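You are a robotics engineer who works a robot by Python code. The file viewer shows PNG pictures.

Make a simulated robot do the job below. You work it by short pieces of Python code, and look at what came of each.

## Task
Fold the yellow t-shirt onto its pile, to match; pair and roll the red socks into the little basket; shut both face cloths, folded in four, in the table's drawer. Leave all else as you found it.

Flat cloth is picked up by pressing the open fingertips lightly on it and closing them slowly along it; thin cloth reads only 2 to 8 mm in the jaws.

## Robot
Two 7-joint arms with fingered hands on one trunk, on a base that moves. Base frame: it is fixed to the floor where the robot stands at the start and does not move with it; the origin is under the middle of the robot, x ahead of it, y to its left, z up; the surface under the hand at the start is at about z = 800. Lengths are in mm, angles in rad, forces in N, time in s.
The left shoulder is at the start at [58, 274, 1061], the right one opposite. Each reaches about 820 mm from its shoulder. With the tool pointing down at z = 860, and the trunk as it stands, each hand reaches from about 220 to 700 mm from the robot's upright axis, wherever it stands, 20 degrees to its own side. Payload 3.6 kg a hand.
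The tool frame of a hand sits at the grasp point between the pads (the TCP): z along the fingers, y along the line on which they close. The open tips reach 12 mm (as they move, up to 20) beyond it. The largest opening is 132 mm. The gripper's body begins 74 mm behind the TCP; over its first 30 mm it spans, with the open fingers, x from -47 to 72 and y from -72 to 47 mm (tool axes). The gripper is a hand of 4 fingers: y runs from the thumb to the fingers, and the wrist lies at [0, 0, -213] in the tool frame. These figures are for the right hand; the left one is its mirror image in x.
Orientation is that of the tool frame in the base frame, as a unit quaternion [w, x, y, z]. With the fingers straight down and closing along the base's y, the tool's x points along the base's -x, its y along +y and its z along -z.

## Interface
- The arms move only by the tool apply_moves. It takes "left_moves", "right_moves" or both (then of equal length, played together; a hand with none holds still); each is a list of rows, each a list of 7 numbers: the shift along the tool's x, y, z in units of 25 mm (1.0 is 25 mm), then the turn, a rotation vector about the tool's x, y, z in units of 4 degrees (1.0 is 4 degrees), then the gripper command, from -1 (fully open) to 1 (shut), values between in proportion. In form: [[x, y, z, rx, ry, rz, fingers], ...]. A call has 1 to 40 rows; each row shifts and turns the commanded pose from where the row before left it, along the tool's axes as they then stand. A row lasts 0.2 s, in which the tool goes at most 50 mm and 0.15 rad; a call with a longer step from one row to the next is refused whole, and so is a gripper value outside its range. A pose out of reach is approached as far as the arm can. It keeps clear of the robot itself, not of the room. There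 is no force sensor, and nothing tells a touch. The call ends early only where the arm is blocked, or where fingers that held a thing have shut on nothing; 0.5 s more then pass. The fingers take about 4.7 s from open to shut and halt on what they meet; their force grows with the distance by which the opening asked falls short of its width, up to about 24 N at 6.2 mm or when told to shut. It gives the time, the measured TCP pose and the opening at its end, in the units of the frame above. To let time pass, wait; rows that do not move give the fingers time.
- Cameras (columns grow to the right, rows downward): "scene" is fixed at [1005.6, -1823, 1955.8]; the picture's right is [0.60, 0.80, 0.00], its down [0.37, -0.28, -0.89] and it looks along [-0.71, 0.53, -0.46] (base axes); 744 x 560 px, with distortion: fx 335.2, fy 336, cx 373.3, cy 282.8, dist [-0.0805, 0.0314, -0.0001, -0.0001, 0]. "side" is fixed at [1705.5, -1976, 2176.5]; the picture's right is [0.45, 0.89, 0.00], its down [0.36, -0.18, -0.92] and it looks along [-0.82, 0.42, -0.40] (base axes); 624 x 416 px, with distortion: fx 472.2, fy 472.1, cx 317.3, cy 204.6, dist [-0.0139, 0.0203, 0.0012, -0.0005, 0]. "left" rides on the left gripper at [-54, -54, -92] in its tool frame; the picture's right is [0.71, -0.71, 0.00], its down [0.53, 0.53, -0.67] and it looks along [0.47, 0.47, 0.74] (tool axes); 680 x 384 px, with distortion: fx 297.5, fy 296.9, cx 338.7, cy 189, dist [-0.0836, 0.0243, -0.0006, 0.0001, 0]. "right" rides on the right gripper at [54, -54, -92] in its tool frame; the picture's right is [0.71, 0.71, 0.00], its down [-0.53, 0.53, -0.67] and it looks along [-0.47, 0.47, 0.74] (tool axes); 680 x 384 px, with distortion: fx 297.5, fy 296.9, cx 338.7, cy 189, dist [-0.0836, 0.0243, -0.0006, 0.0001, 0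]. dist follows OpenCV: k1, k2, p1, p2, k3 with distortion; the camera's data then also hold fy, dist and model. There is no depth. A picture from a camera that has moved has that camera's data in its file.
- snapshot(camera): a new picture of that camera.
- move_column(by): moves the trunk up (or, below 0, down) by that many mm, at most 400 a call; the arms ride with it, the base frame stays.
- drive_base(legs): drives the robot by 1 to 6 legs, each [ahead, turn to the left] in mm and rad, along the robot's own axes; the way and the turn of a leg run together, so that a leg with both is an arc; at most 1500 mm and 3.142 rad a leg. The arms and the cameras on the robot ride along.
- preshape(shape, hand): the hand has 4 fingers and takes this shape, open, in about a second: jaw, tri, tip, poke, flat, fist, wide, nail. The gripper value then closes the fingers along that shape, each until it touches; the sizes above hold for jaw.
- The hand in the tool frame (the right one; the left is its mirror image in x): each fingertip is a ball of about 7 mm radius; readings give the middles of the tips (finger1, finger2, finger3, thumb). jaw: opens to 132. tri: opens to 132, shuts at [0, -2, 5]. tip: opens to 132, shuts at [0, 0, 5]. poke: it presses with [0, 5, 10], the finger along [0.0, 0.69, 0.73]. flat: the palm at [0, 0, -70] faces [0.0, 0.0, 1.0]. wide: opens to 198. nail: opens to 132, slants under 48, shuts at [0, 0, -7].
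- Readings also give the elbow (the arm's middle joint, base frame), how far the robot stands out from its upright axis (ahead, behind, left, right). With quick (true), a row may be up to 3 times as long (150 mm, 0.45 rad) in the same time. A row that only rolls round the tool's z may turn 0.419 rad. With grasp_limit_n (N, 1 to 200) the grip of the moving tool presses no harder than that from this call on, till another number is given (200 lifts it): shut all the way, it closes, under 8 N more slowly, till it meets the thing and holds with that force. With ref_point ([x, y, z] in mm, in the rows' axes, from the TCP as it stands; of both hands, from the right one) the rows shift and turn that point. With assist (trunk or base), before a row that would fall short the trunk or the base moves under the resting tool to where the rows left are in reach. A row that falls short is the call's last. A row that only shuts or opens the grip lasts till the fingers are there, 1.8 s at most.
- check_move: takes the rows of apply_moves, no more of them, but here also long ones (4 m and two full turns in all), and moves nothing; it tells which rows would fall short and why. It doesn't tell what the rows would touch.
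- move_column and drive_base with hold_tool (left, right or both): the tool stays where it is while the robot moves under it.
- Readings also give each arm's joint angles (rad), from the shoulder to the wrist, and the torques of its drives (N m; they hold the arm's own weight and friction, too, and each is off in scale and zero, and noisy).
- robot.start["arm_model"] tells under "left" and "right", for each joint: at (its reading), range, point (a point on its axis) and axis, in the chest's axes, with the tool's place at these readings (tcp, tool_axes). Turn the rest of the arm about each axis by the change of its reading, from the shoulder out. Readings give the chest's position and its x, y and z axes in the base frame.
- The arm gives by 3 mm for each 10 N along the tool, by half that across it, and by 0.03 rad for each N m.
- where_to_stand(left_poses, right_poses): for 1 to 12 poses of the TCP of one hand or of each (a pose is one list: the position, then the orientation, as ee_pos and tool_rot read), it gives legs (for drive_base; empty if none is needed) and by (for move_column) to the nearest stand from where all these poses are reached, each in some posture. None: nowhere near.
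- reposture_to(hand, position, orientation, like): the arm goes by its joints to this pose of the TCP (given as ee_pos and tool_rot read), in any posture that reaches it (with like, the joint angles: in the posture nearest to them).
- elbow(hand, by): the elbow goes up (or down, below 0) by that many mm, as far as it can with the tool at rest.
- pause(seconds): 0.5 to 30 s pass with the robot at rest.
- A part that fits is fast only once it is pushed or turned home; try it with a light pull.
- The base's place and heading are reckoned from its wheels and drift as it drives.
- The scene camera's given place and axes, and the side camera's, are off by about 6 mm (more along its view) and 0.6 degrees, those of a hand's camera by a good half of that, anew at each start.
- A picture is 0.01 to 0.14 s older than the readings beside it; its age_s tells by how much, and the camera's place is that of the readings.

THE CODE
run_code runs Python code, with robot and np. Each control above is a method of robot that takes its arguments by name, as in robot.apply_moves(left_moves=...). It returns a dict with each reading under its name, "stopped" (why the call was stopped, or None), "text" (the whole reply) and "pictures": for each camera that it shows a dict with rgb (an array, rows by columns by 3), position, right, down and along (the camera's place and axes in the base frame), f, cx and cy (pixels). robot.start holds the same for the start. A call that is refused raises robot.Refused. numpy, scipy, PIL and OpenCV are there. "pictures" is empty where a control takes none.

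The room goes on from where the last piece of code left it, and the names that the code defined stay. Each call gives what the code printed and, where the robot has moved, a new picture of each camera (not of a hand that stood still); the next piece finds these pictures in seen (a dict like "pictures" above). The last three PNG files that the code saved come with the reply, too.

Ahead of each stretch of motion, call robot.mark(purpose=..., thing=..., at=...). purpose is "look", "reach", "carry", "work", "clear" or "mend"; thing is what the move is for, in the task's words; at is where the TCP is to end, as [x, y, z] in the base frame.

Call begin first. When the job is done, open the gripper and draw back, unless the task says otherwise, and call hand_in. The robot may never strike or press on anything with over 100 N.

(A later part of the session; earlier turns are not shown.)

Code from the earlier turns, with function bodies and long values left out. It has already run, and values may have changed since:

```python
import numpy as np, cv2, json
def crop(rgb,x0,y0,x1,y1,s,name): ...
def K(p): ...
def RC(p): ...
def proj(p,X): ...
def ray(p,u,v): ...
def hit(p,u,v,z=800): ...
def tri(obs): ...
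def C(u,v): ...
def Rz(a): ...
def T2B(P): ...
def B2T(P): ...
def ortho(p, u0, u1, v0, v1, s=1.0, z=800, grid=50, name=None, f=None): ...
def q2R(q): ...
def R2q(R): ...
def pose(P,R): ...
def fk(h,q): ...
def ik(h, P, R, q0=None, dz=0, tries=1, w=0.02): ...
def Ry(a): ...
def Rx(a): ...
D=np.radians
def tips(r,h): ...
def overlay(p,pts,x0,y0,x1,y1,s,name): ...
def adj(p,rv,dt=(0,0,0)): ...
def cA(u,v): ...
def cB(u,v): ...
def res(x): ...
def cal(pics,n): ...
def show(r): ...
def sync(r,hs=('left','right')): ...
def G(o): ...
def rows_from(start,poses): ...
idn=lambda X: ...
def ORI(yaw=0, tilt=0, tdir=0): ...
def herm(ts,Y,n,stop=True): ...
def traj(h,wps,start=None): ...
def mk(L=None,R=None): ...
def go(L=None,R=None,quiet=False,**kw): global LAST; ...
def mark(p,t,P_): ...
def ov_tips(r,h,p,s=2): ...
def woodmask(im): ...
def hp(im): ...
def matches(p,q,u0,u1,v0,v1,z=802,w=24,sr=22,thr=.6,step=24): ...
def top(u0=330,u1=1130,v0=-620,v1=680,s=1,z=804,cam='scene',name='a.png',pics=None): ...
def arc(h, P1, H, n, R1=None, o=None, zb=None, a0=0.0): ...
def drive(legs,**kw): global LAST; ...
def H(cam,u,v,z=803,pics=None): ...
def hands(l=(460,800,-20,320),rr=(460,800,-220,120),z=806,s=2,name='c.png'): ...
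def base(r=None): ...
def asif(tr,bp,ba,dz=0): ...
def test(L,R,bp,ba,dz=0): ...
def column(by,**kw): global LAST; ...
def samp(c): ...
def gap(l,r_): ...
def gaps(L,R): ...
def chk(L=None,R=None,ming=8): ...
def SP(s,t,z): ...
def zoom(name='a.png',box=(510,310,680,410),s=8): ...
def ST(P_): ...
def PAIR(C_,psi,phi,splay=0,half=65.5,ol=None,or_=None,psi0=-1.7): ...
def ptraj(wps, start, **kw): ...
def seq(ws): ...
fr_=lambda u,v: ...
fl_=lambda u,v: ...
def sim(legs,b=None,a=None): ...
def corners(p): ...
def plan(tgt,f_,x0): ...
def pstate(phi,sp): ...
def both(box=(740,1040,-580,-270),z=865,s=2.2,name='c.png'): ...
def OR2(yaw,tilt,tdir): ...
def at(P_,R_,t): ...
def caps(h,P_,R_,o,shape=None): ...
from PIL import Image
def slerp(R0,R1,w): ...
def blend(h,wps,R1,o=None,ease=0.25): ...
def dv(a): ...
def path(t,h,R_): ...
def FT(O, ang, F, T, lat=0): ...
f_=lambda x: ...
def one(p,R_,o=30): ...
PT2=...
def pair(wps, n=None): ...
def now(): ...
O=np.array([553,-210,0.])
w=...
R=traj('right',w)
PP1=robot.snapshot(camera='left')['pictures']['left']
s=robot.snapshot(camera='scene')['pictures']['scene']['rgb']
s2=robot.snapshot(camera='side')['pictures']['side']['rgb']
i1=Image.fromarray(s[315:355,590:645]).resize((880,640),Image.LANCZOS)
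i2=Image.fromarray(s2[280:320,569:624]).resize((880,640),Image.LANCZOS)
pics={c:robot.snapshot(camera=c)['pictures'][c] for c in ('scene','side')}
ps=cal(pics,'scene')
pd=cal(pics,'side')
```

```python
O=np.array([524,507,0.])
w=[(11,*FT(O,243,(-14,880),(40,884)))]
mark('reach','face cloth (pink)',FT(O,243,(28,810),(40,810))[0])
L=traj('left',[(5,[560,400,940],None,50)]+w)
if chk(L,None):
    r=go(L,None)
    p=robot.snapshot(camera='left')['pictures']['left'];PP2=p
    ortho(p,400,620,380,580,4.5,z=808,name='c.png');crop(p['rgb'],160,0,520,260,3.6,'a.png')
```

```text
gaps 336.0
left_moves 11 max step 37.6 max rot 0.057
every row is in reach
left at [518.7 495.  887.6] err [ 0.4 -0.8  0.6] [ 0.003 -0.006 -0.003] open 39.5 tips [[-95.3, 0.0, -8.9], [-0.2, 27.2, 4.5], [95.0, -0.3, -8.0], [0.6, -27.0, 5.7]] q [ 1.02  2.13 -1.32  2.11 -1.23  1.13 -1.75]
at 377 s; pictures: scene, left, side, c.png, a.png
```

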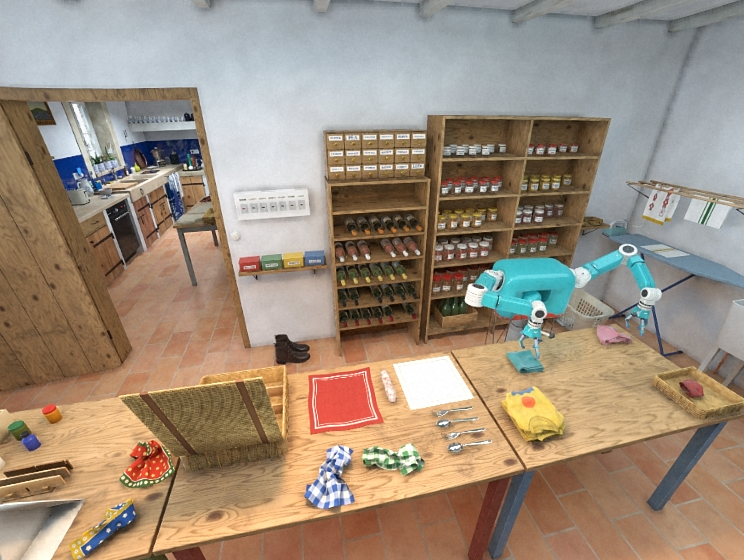

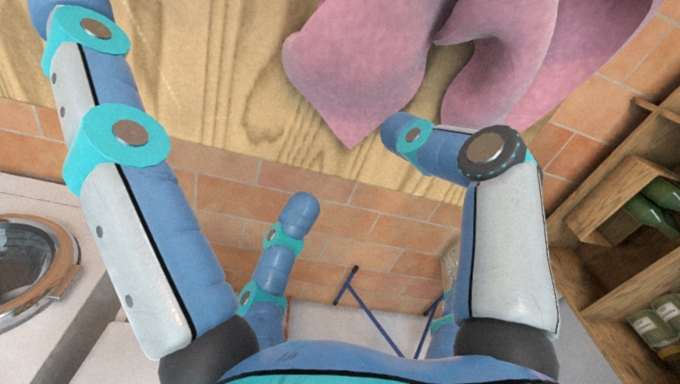

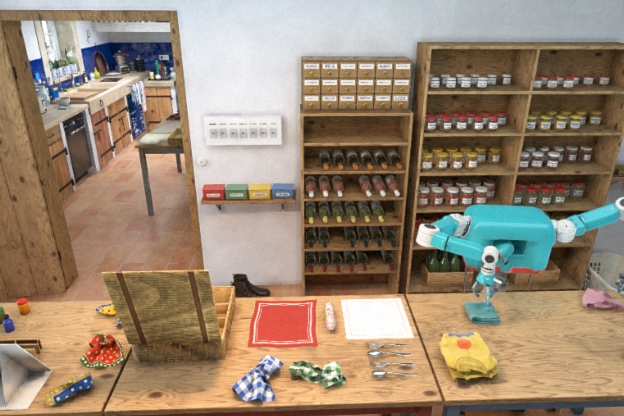

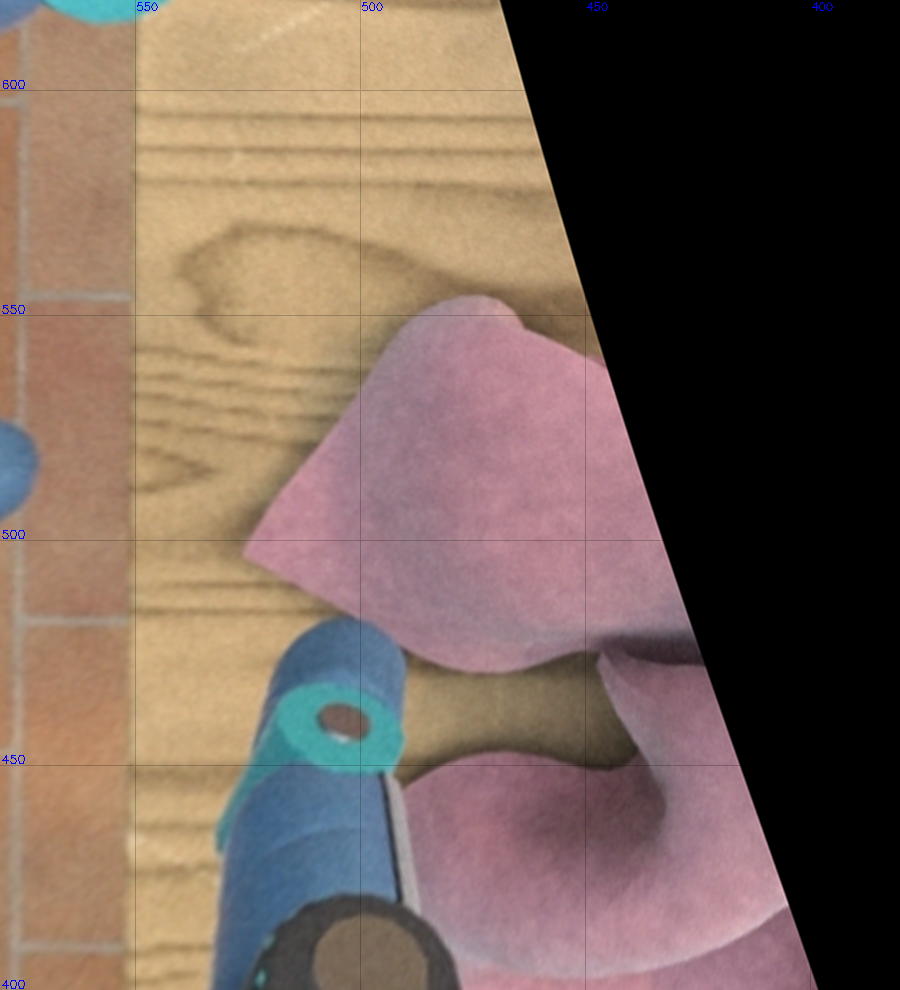

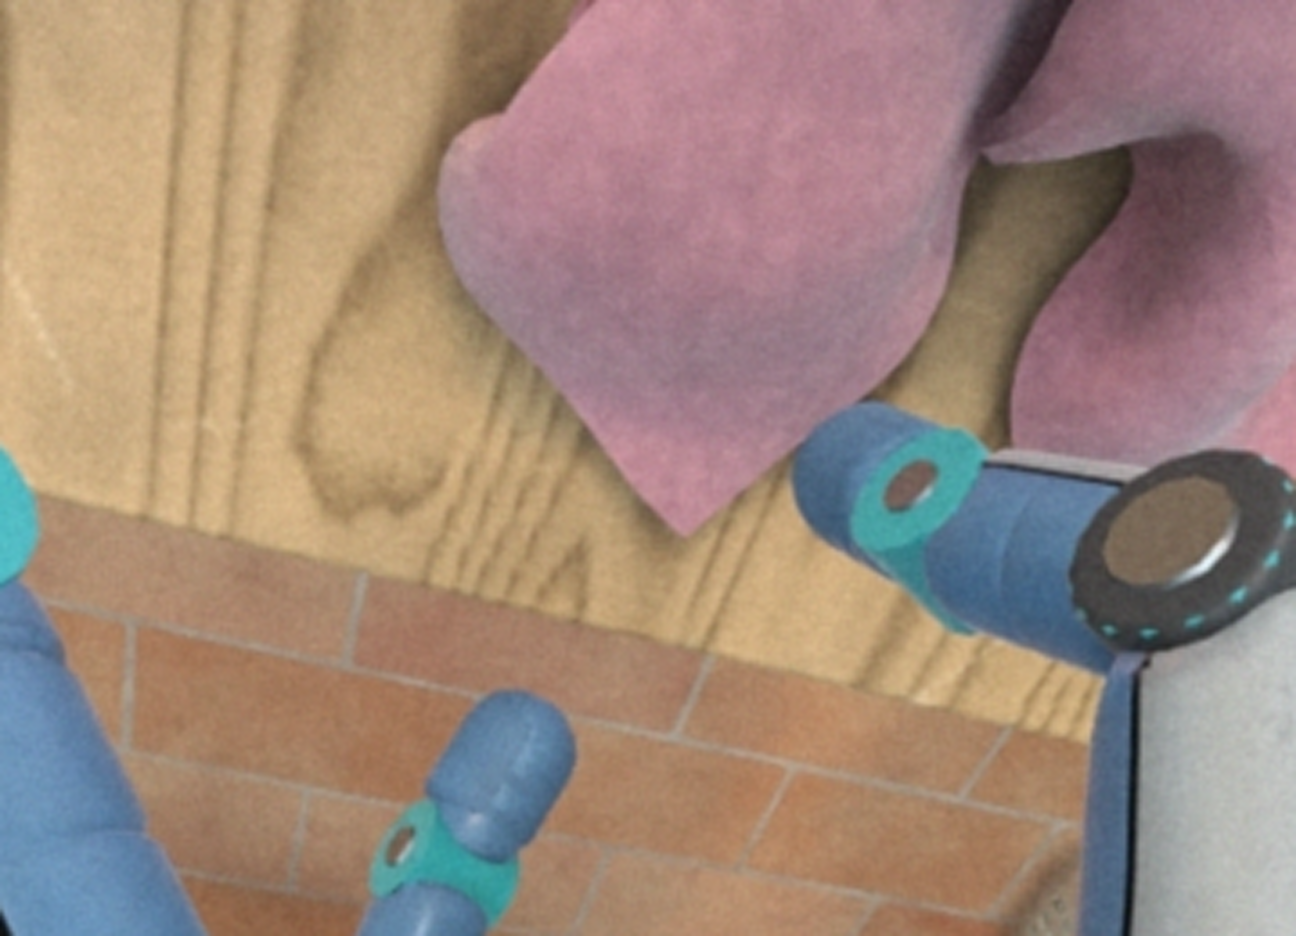

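```python
def scoop(O,ang,zf,zt,pin=40,n0=6):
    w=[(n0,*FT(O,ang,(-14,zf+22),(pin,zt+24))),(n0+3,*FT(O,ang,(-14,zf),(pin,zt))),(n0+4,None,None,None),(n0+7,*FT(O,ang,(2,zf+.5),(pin,zt))),(n0+10,*FT(O,ang,(15,zf+6),(pin,zt+1))),(n0+14,*FT(O,ang,(pin-14,zf+6),(pin-1,zt+3))[:2],0),(n0+15,None,None,0)]
    return w
O=np.array([517,510,0.])
w=scoop(O,236,804.5,806.5,38)
L=traj('left',w)
if chk(L,None):
    r=go(L,None)
    crop(robot.snapshot(camera='left')['pictures']['left']['rgb'],190,30,520,270,4,'a.png')
```

```text
gaps 552.0
left_moves 21 max step 11.9 max rot 0.083
every row is in reach
left at [500.4 484.2 816.2] err [ 0.6 -0.2  1.2] [0.003 0.001 0.002] open 13.2 tips [[-74.8, -0.5, 4.2], [-0.4, 6.8, 2.2], [76.2, 0.1, 4.0], [0.3, -8.5, 2.9]] q [ 0.87  2.06 -1.39  2.28 -1.65  0.91 -1.52]
at 382 s; pictures: scene, left, side, a.png
```

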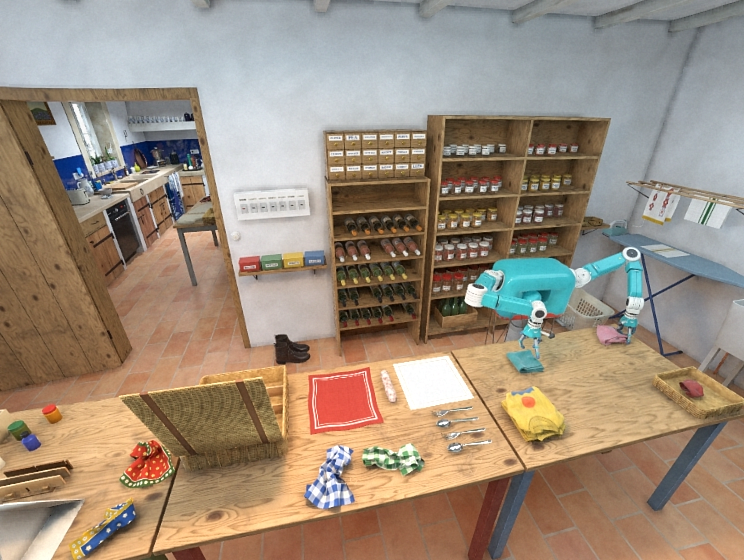

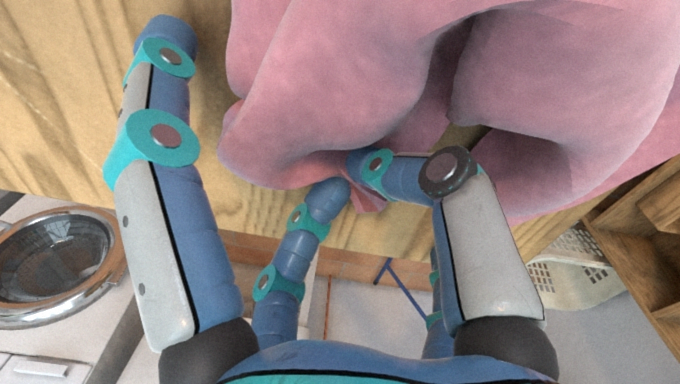

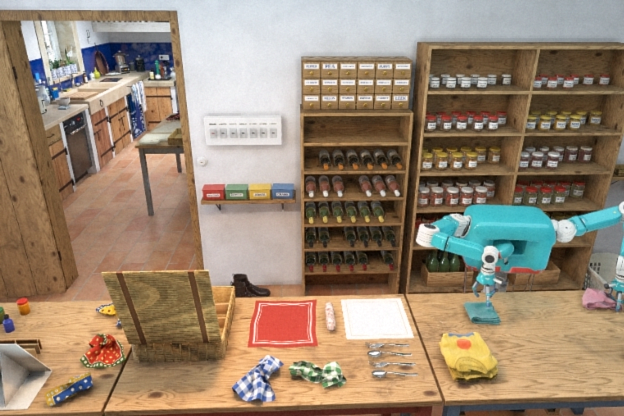

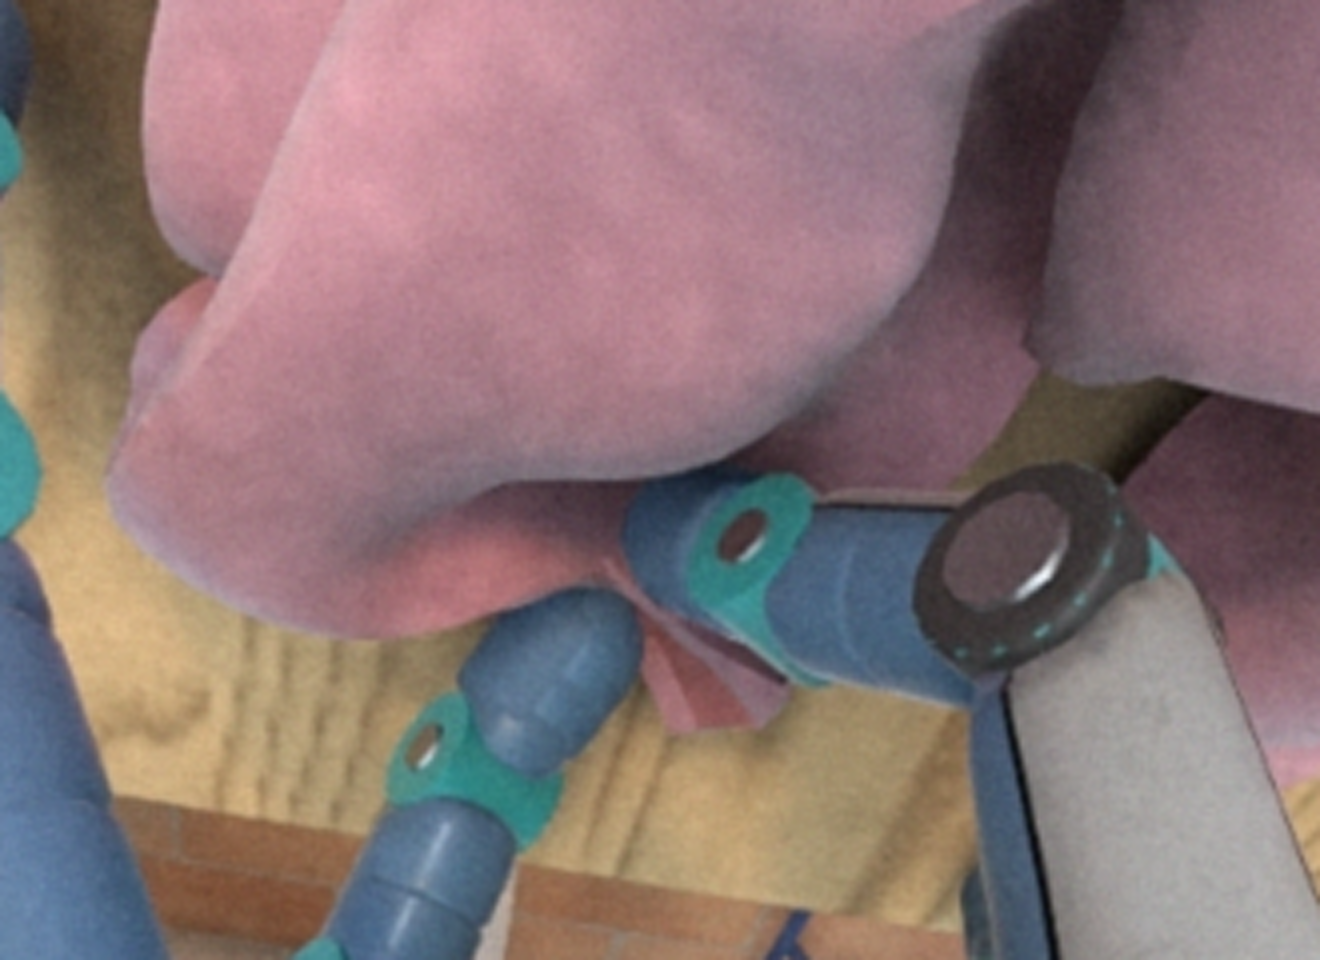

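```python
mark('carry','face cloth (pink)',[680,60,1195])
L=traj('left',[(4,[520,470,872],ORI(-32,8,236)),(11,[600,380,1010],ORI(-20,10,0)),(19,[670,220,1150],ORI(-5,34,-10)),(26,[690,70,1195],ORI(0,42,-20))])
R=traj('right',[(12,None,None,None),(24,[540,-260,915],None,None)])
if chk(L,None):
    r=go(L,None)
    zoom('a.png',(520,250,680,410),6)
    crop(robot.snapshot(camera='side')['pictures']['side']['rgb'],484,190,624,350,6,'b.png')
```

```text
gaps 242.0
left_moves 26 max step 30.2 max rot 0.075
every row is in reach
left at [ 690.2   69.2 1196.1] err [ 0.2 -0.8  1.1] [-0.003 -0.    -0.   ] open 11.8 tips [[-74.8, -0.5, 4.2], [-0.3, 5.7, 2.0], [76.2, 0.1, 4.0], [-0.1, -7.6, 2.8]] q [ 1.89  0.98 -0.97  1.83 -1.7   1.61 -0.15]
at 389 s; pictures: scene, left, side, a.png, b.png
```

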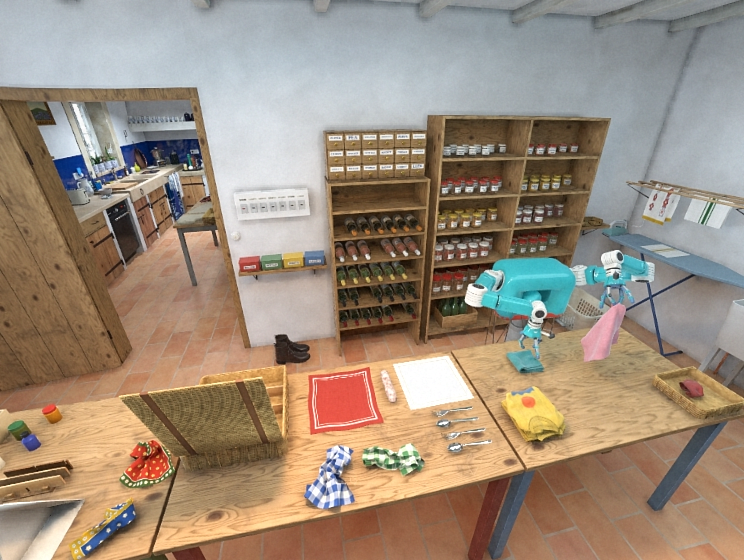

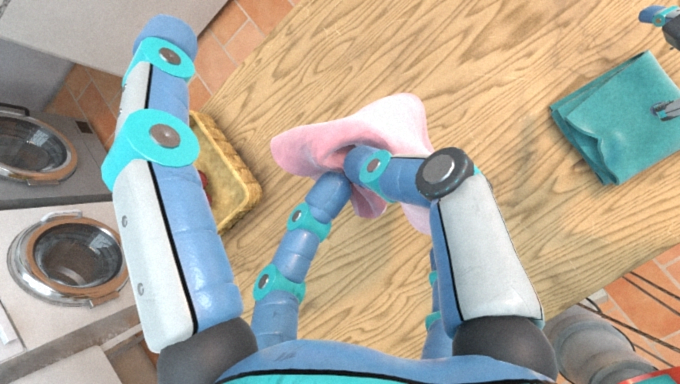

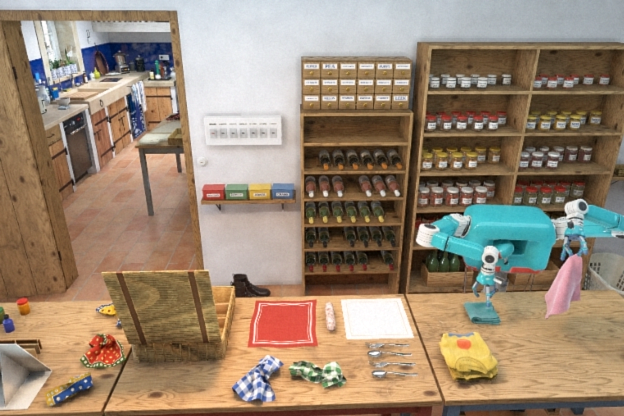

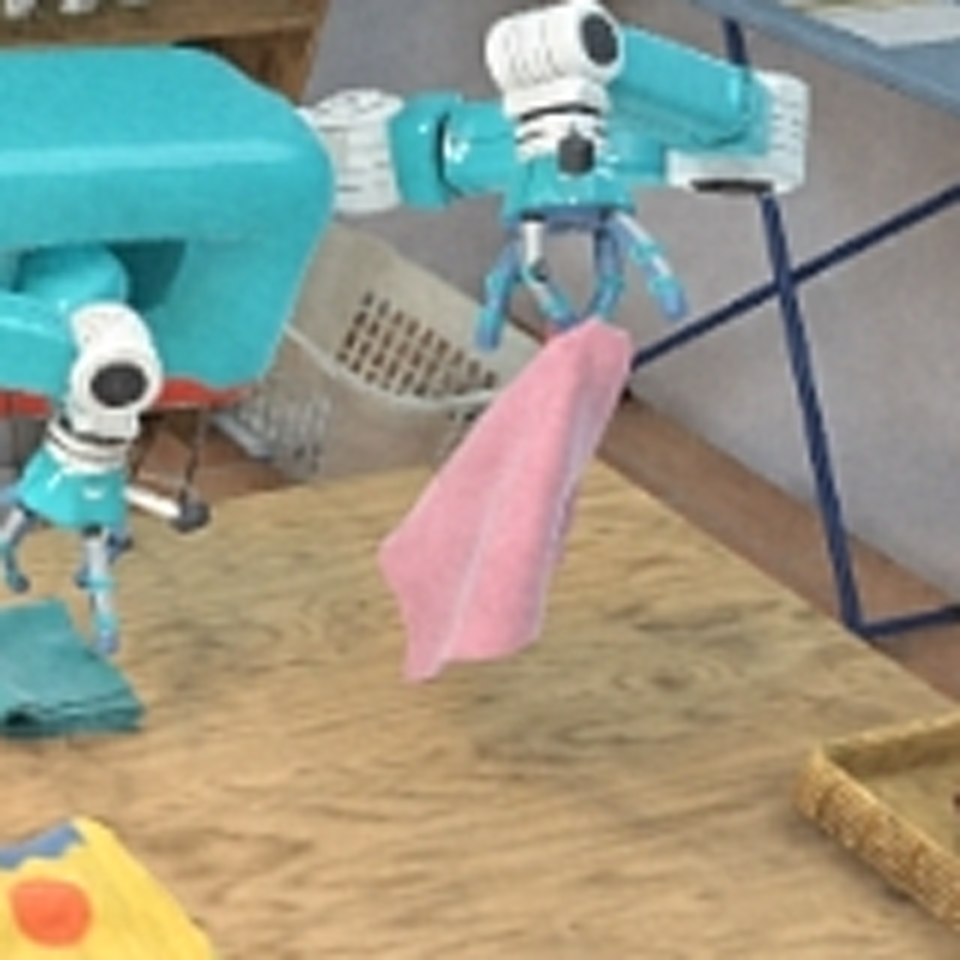

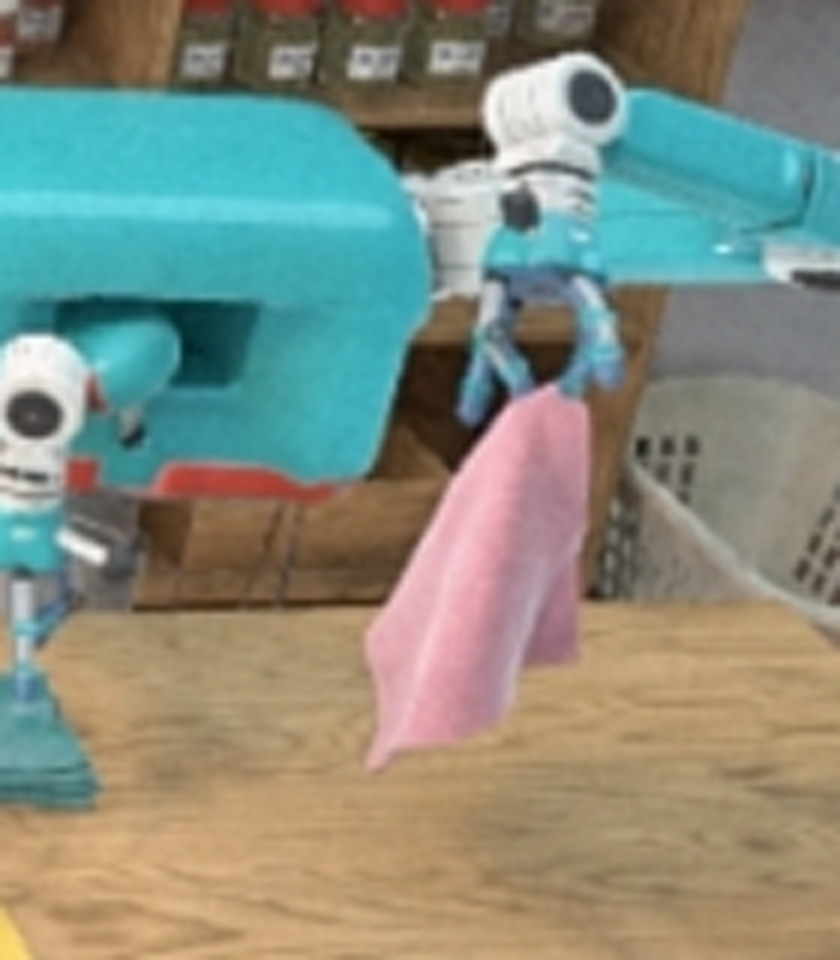

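```python
pics={c:robot.snapshot(camera=c)['pictures'][c] for c in ('scene','side','left','right')}
ps=cal(pics,'scene');pd=cal(pics,'side');pl=pics['left'];pr_=pics['right']
for nm,o in dict(R1=[(ps,583,342),(pd,544.8,297)],bot=[(ps,587.5,363.5),(pd,545.3,318.5)],R1b=[(ps,583,342),(pd,544.8,297),(pl,425,236)],tcp=[(ps,616,303),(pd,575.5,254.5)]).items():
    X,e=tri(o);print(nm,B2T(X).round(0),np.round(e,1),proj(pl,X).round(0),proj(pr_,X).round(0))
crop(pl['rgb'],240,70,480,270,5,'a.png')
crop(pics['scene']['rgb'],570,295,640,372,12,'b.png');crop(pics['side']['rgb'],530,245,600,325,12,'c.png')
```

```text
R1 [646.  12. 953.] [0.9 0.9] [461. 175.] [-10000. -10000.]
bot [733. -20. 900.] [1.1 1.1] [433. 108.] [-10000. -10000.]
R1b [595.  74. 906.] [ 1.8 23.7 22.5] [443. 234.] [-10000. -10000.]
tcp [ 683.   78. 1190.] [0.6 0.6] [338. 202.] [-10000. -10000.]
at 393 s; pictures: a.png, b.png, c.png
```

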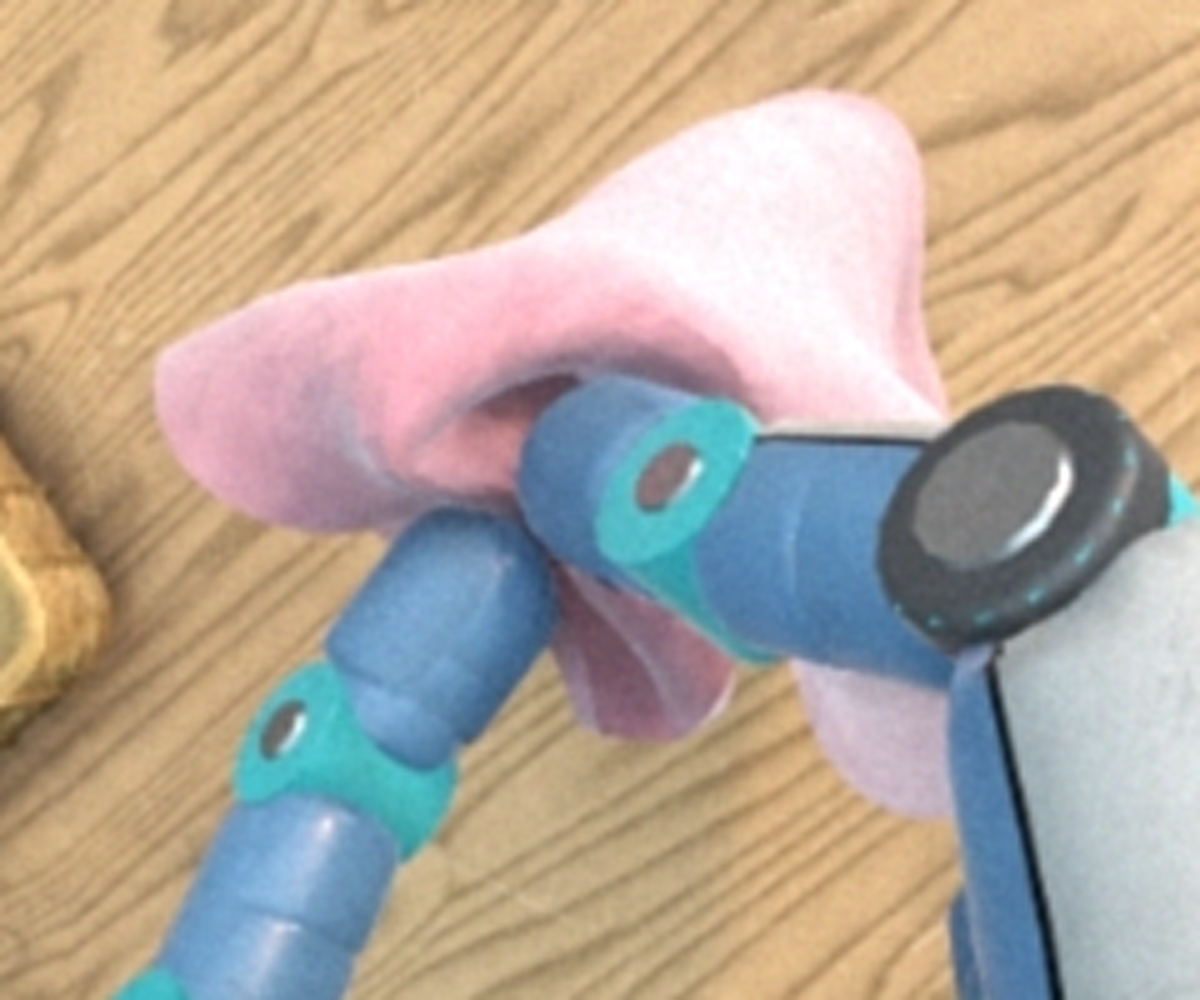

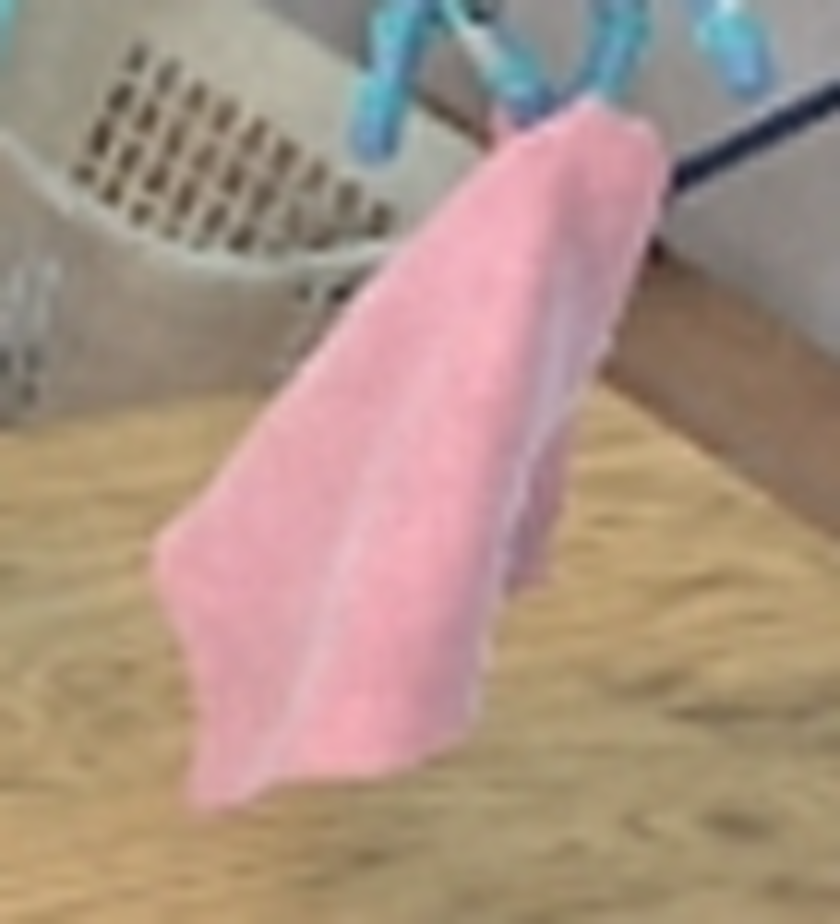

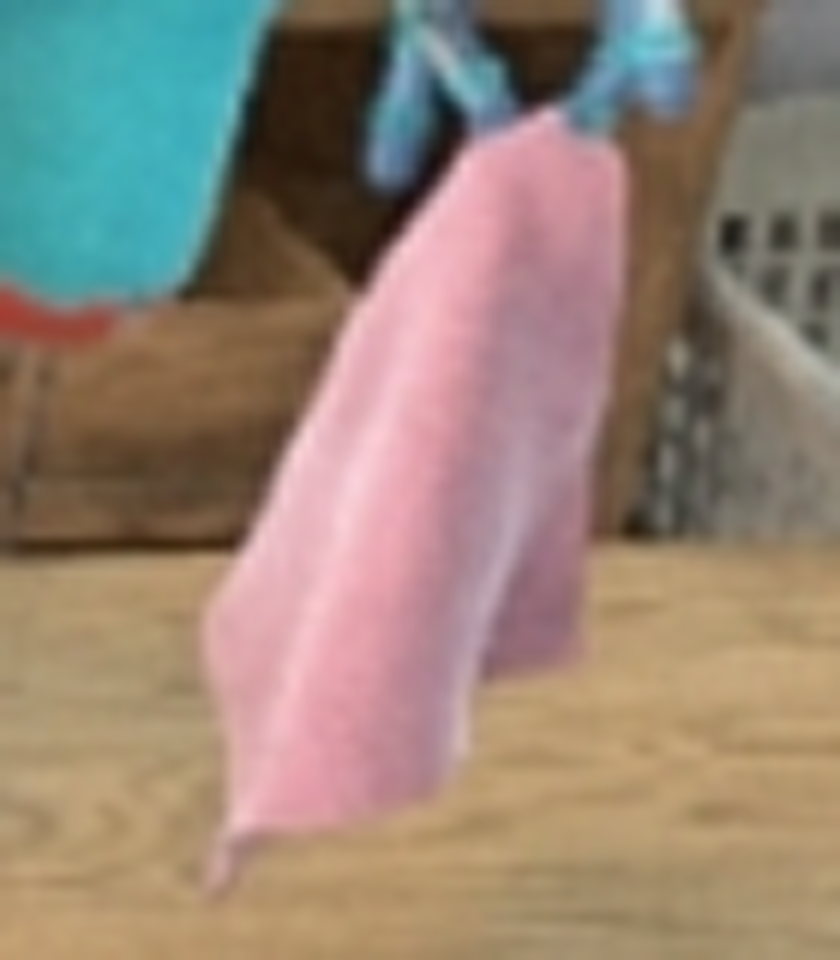

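```python
mark('carry','face cloth (pink)',[500,250,826])
L=traj('left',[(7,[735,25,1196],ORI(45,42,-24)),(14,[780,-25,1192],ORI(95,42,-28)),(21,[800,-48,1165],ORI(138,38,-30)),(27,[735,15,1060],ORI(148,26,-35)),(33,[630,120,930],ORI(150,10,-40)),(40,[500,250,830],ORI(150,0,-40))])
if chk(L,None):
    r=go(L,None)
    top(380,900,-180,360,2,806,name='b.png')
    zoom('a.png',(520,300,680,410),7)
```

```text
gaps 162.0
left_moves 40 max step 39.6 max rot 0.153
every row is in reach
Traceback (most recent call last):
  File "code147", line 5, in <module>
    r=go(L,None)
  File "code12", line 36, in go
    r=robot.apply_moves(**mk(L,R),**kw);LAST=r;LOG.append(r)
Refused: row 5 steps farther than a row can; nothing moved
at 393 s; pictures: scene, side
```

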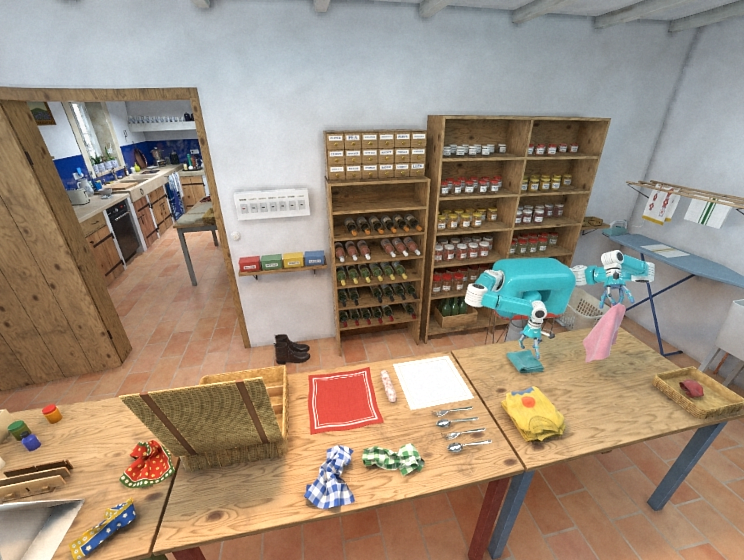

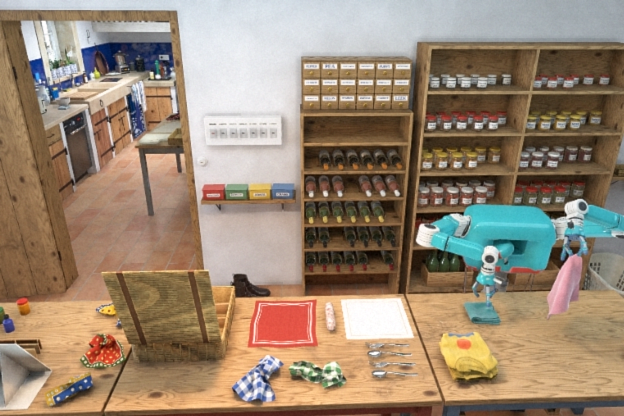

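```python
_chk0=chk
def chk(L=None,R=None,ming=8):
    ok=_chk0(L,R,ming)
    for v in mk(L,R).values():
        v=np.array(v)
        if (np.linalg.norm(v[:,:3],axis=1)*25).max()>50 or (np.linalg.norm(v[:,3:6],axis=1)*D(4)).max()>0.15 or len(v)>40: print('TOO FAST/LONG');return False
    return ok
L=blend('left',[(20,[800,-48,1190])],ORI(140,40,-30),ease=0.2)
if chk(L,None):
    r=go(L,None)
    zoom('a.png',(520,250,680,410),6)
    crop(robot.snapshot(camera='side')['pictures']['side']['rgb'],484,190,624,350,6,'b.png')
```

```text
gaps 163.0
left_moves 20 max step 12.1 max rot 0.137
every row is in reach
left at [ 800.5  -48.8 1190.9] err [ 0.5 -0.8  0.9] [ 0.002 -0.002  0.002] open 11.5 tips [[-74.8, -0.5, 4.2], [0.4, 5.8, 0.5], [76.2, 0.1, 4.0], [-0.1, -7.6, 2.8]] q [ 1.9   0.51 -0.92  1.06 -1.88  1.48  1.96]
at 398 s; pictures: scene, left, side, a.png, b.png
```

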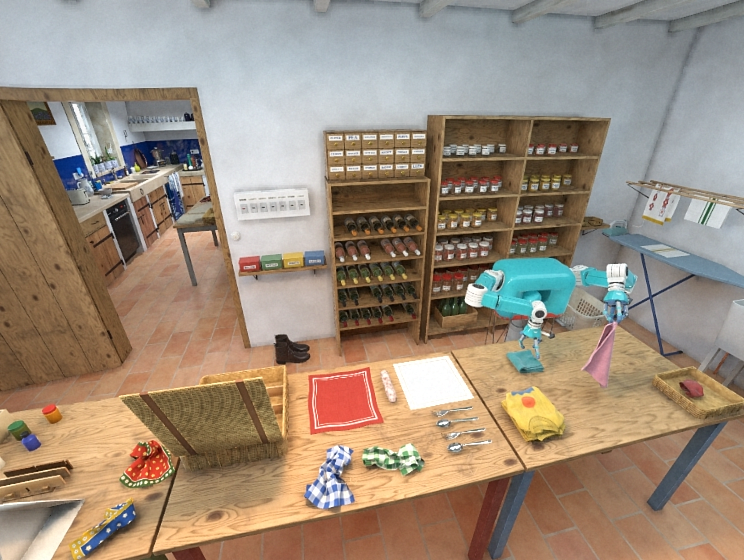

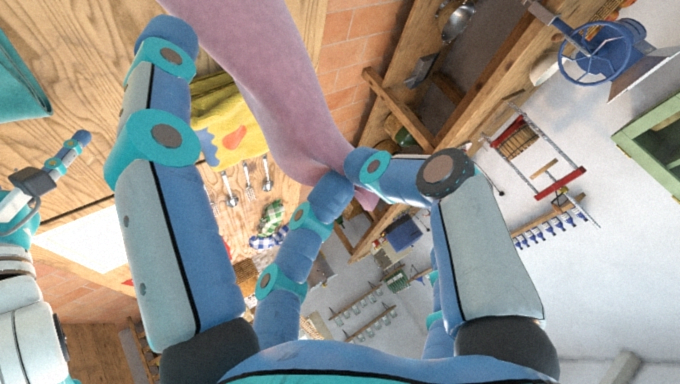

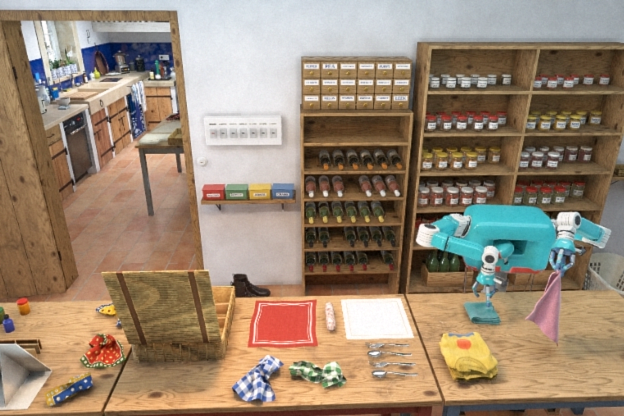

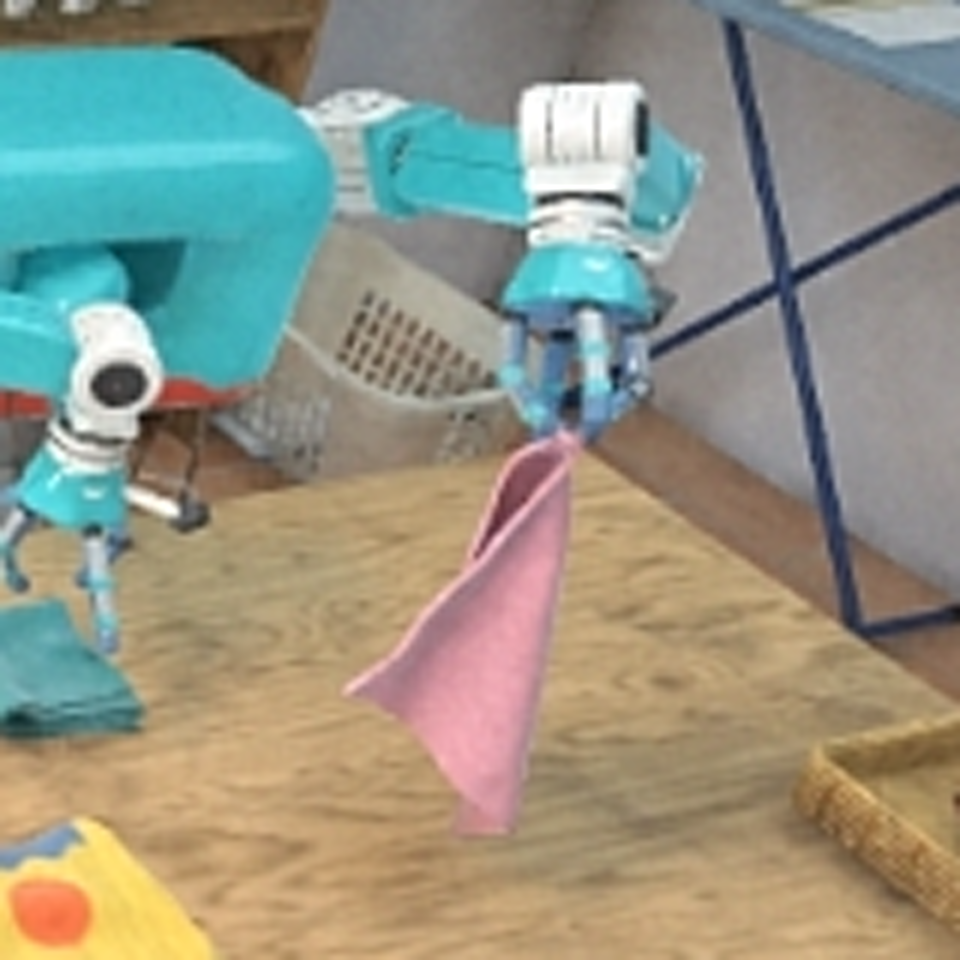

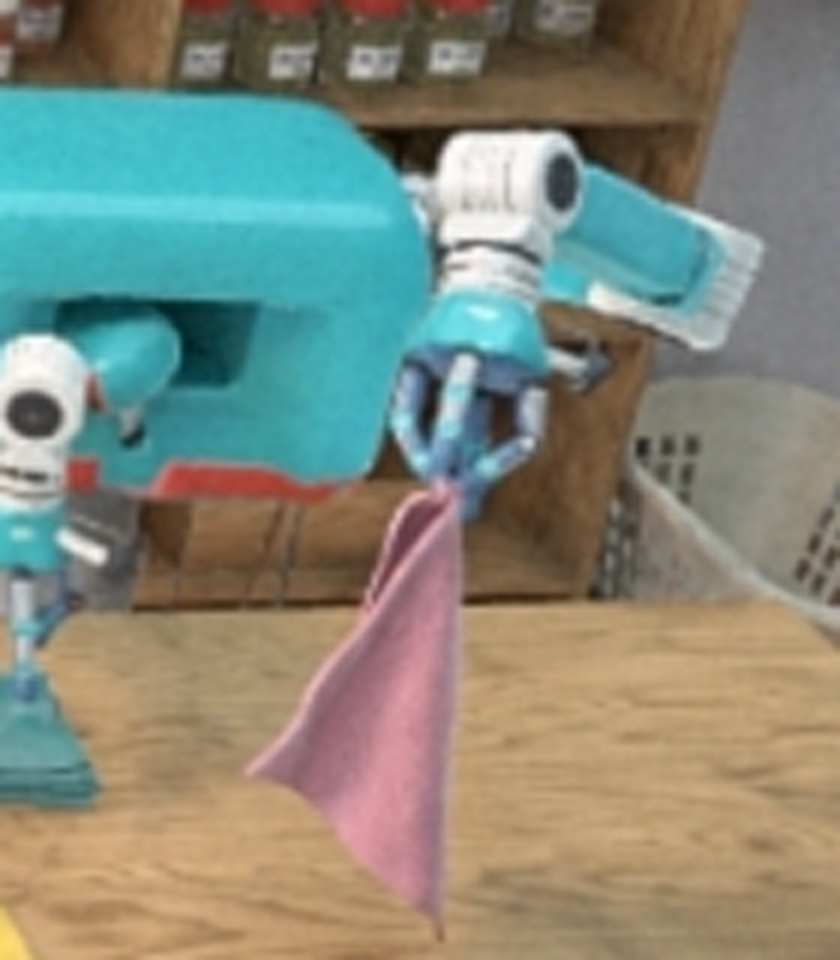

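```python
pics={c:robot.snapshot(camera=c)['pictures'][c] for c in ('scene','side','left','right')}
ps=cal(pics,'scene');pd=cal(pics,'side');pl=pics['left'];pr_=pics['right']
crop(pics['scene']['rgb'],565,312,635,395,12,'b.png');crop(pics['side']['rgb'],510,265,580,352,12,'c.png')
Image.fromarray(np.vstack([pl['rgb'],pr_['rgb']])).save('a.png')
```

```text
at 402 s; pictures: b.png, c.png, a.png
```

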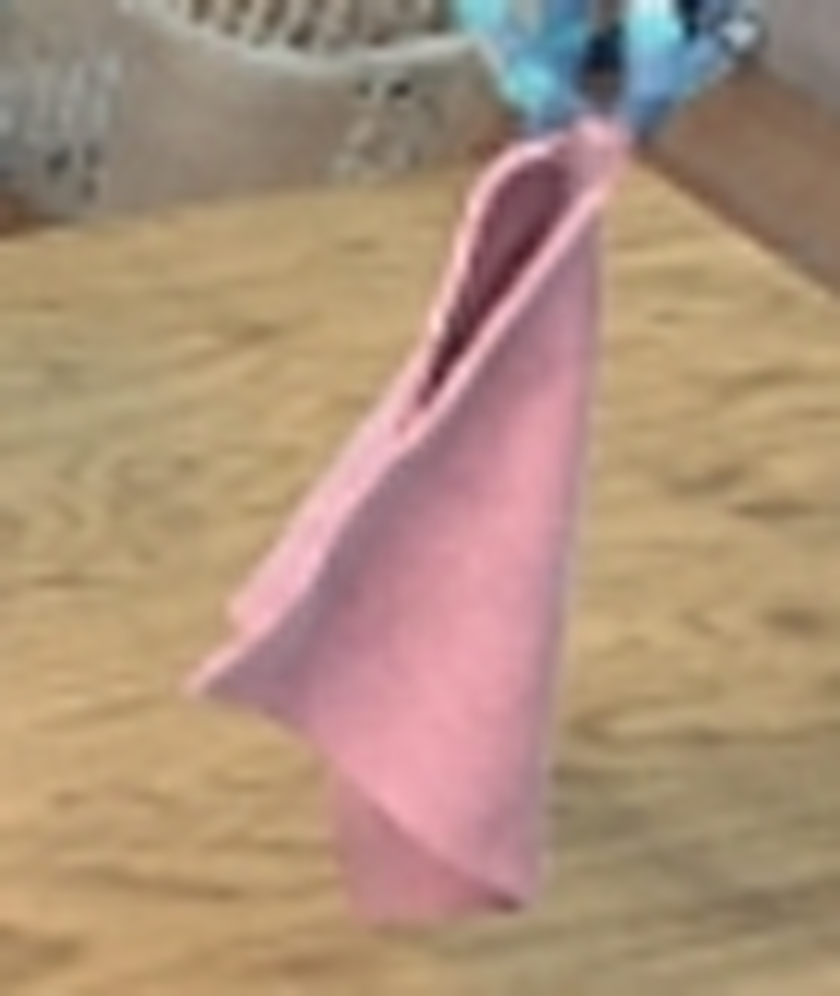

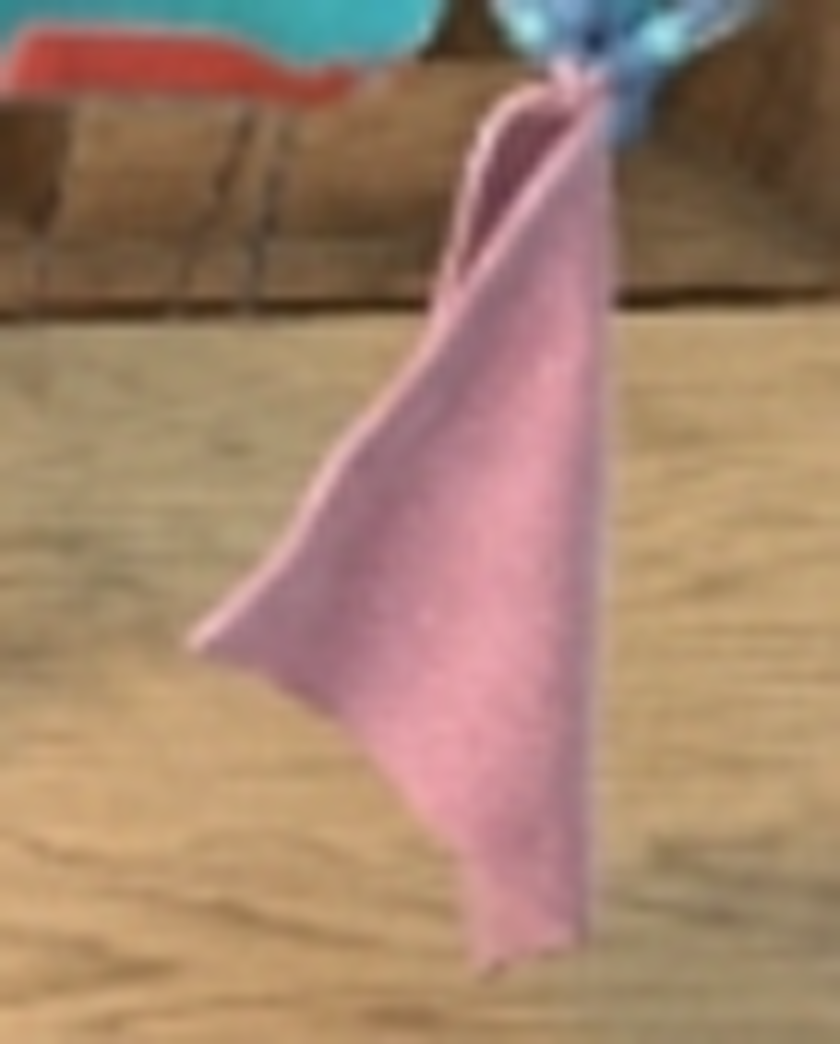

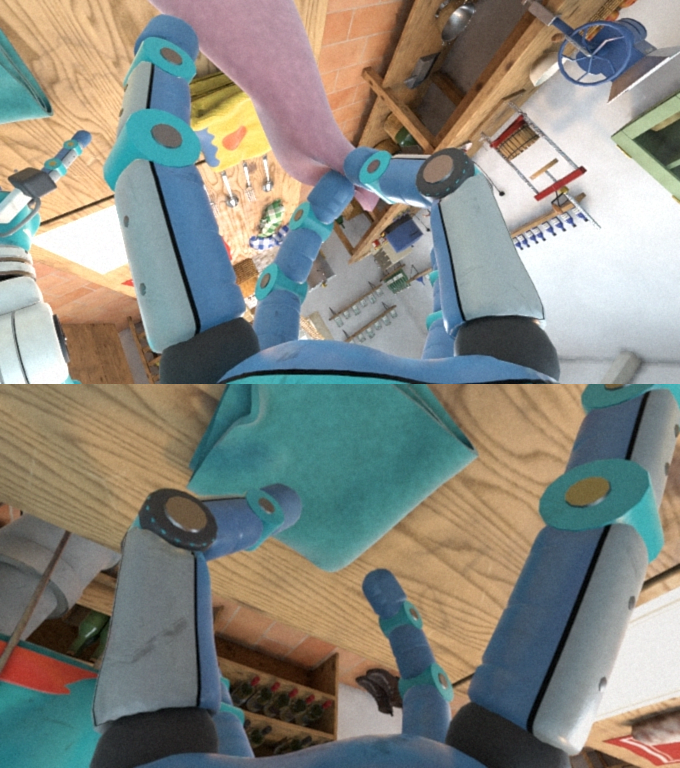

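```python
for nm,o in dict(c1=[(ps,580.3,368.9),(pd,525.4,318.6)],bot=[(ps,594.8,388.3),(pd,550,345.8)],low2=[(ps,609,387),(pd,558,343)],tcp=[(ps,614.5,323),(pd,558.2,271.5)]).items():
    X,e=tri(o);print(nm,B2T(X).round(0),np.round(e,1))
G_=np.array([802,-50,1188.])
for nm,p,x,y in (('c1 scene',ps,580.3,368.9),('c1 side',pd,525.4,318.6),('c2 scene',ps,583.7,362.6)):
    print(nm,[(B2T(hit(p,x,y,z)).round(0).tolist(),int(np.linalg.norm(B2T(hit(p,x,y,z))-G_))) for z in (920,940,960,980)])
pics={c:robot.snapshot(camera=c)['pictures'][c] for c in ('scene','side')}
crop(pics['scene']['rgb'],565,312,635,395,12,'b.png');crop(pics['side']['rgb'],510,265,580,352,12,'c.png')
```

```text
c1 [ 816. -161.  970.] [0.4 0.4]
bot [817. -26. 823.] [0.5 0.5]
low2 [883. -42. 896.] [1.6 1.6]
tcp [ 816.  -70. 1193.] [0.4 0.4]
c1 scene [([773.0, -105.0, 920.0], 275), ([790.0, -128.0, 940.0], 260), ([807.0, -150.0, 960.0], 249), ([824.0, -172.0, 980.0], 242)]
c1 side [([753.0, -122.0, 920.0], 281), ([779.0, -138.0, 940.0], 264), ([804.0, -154.0, 960.0], 250), ([830.0, -170.0, 980.0], 241)]
c2 scene [([742.0, -58.0, 920.0], 274), ([759.0, -81.0, 940.0], 253), ([777.0, -104.0, 960.0], 235), ([795.0, -128.0, 980.0], 222)]
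at 403 s; pictures: b.png, c.png
```

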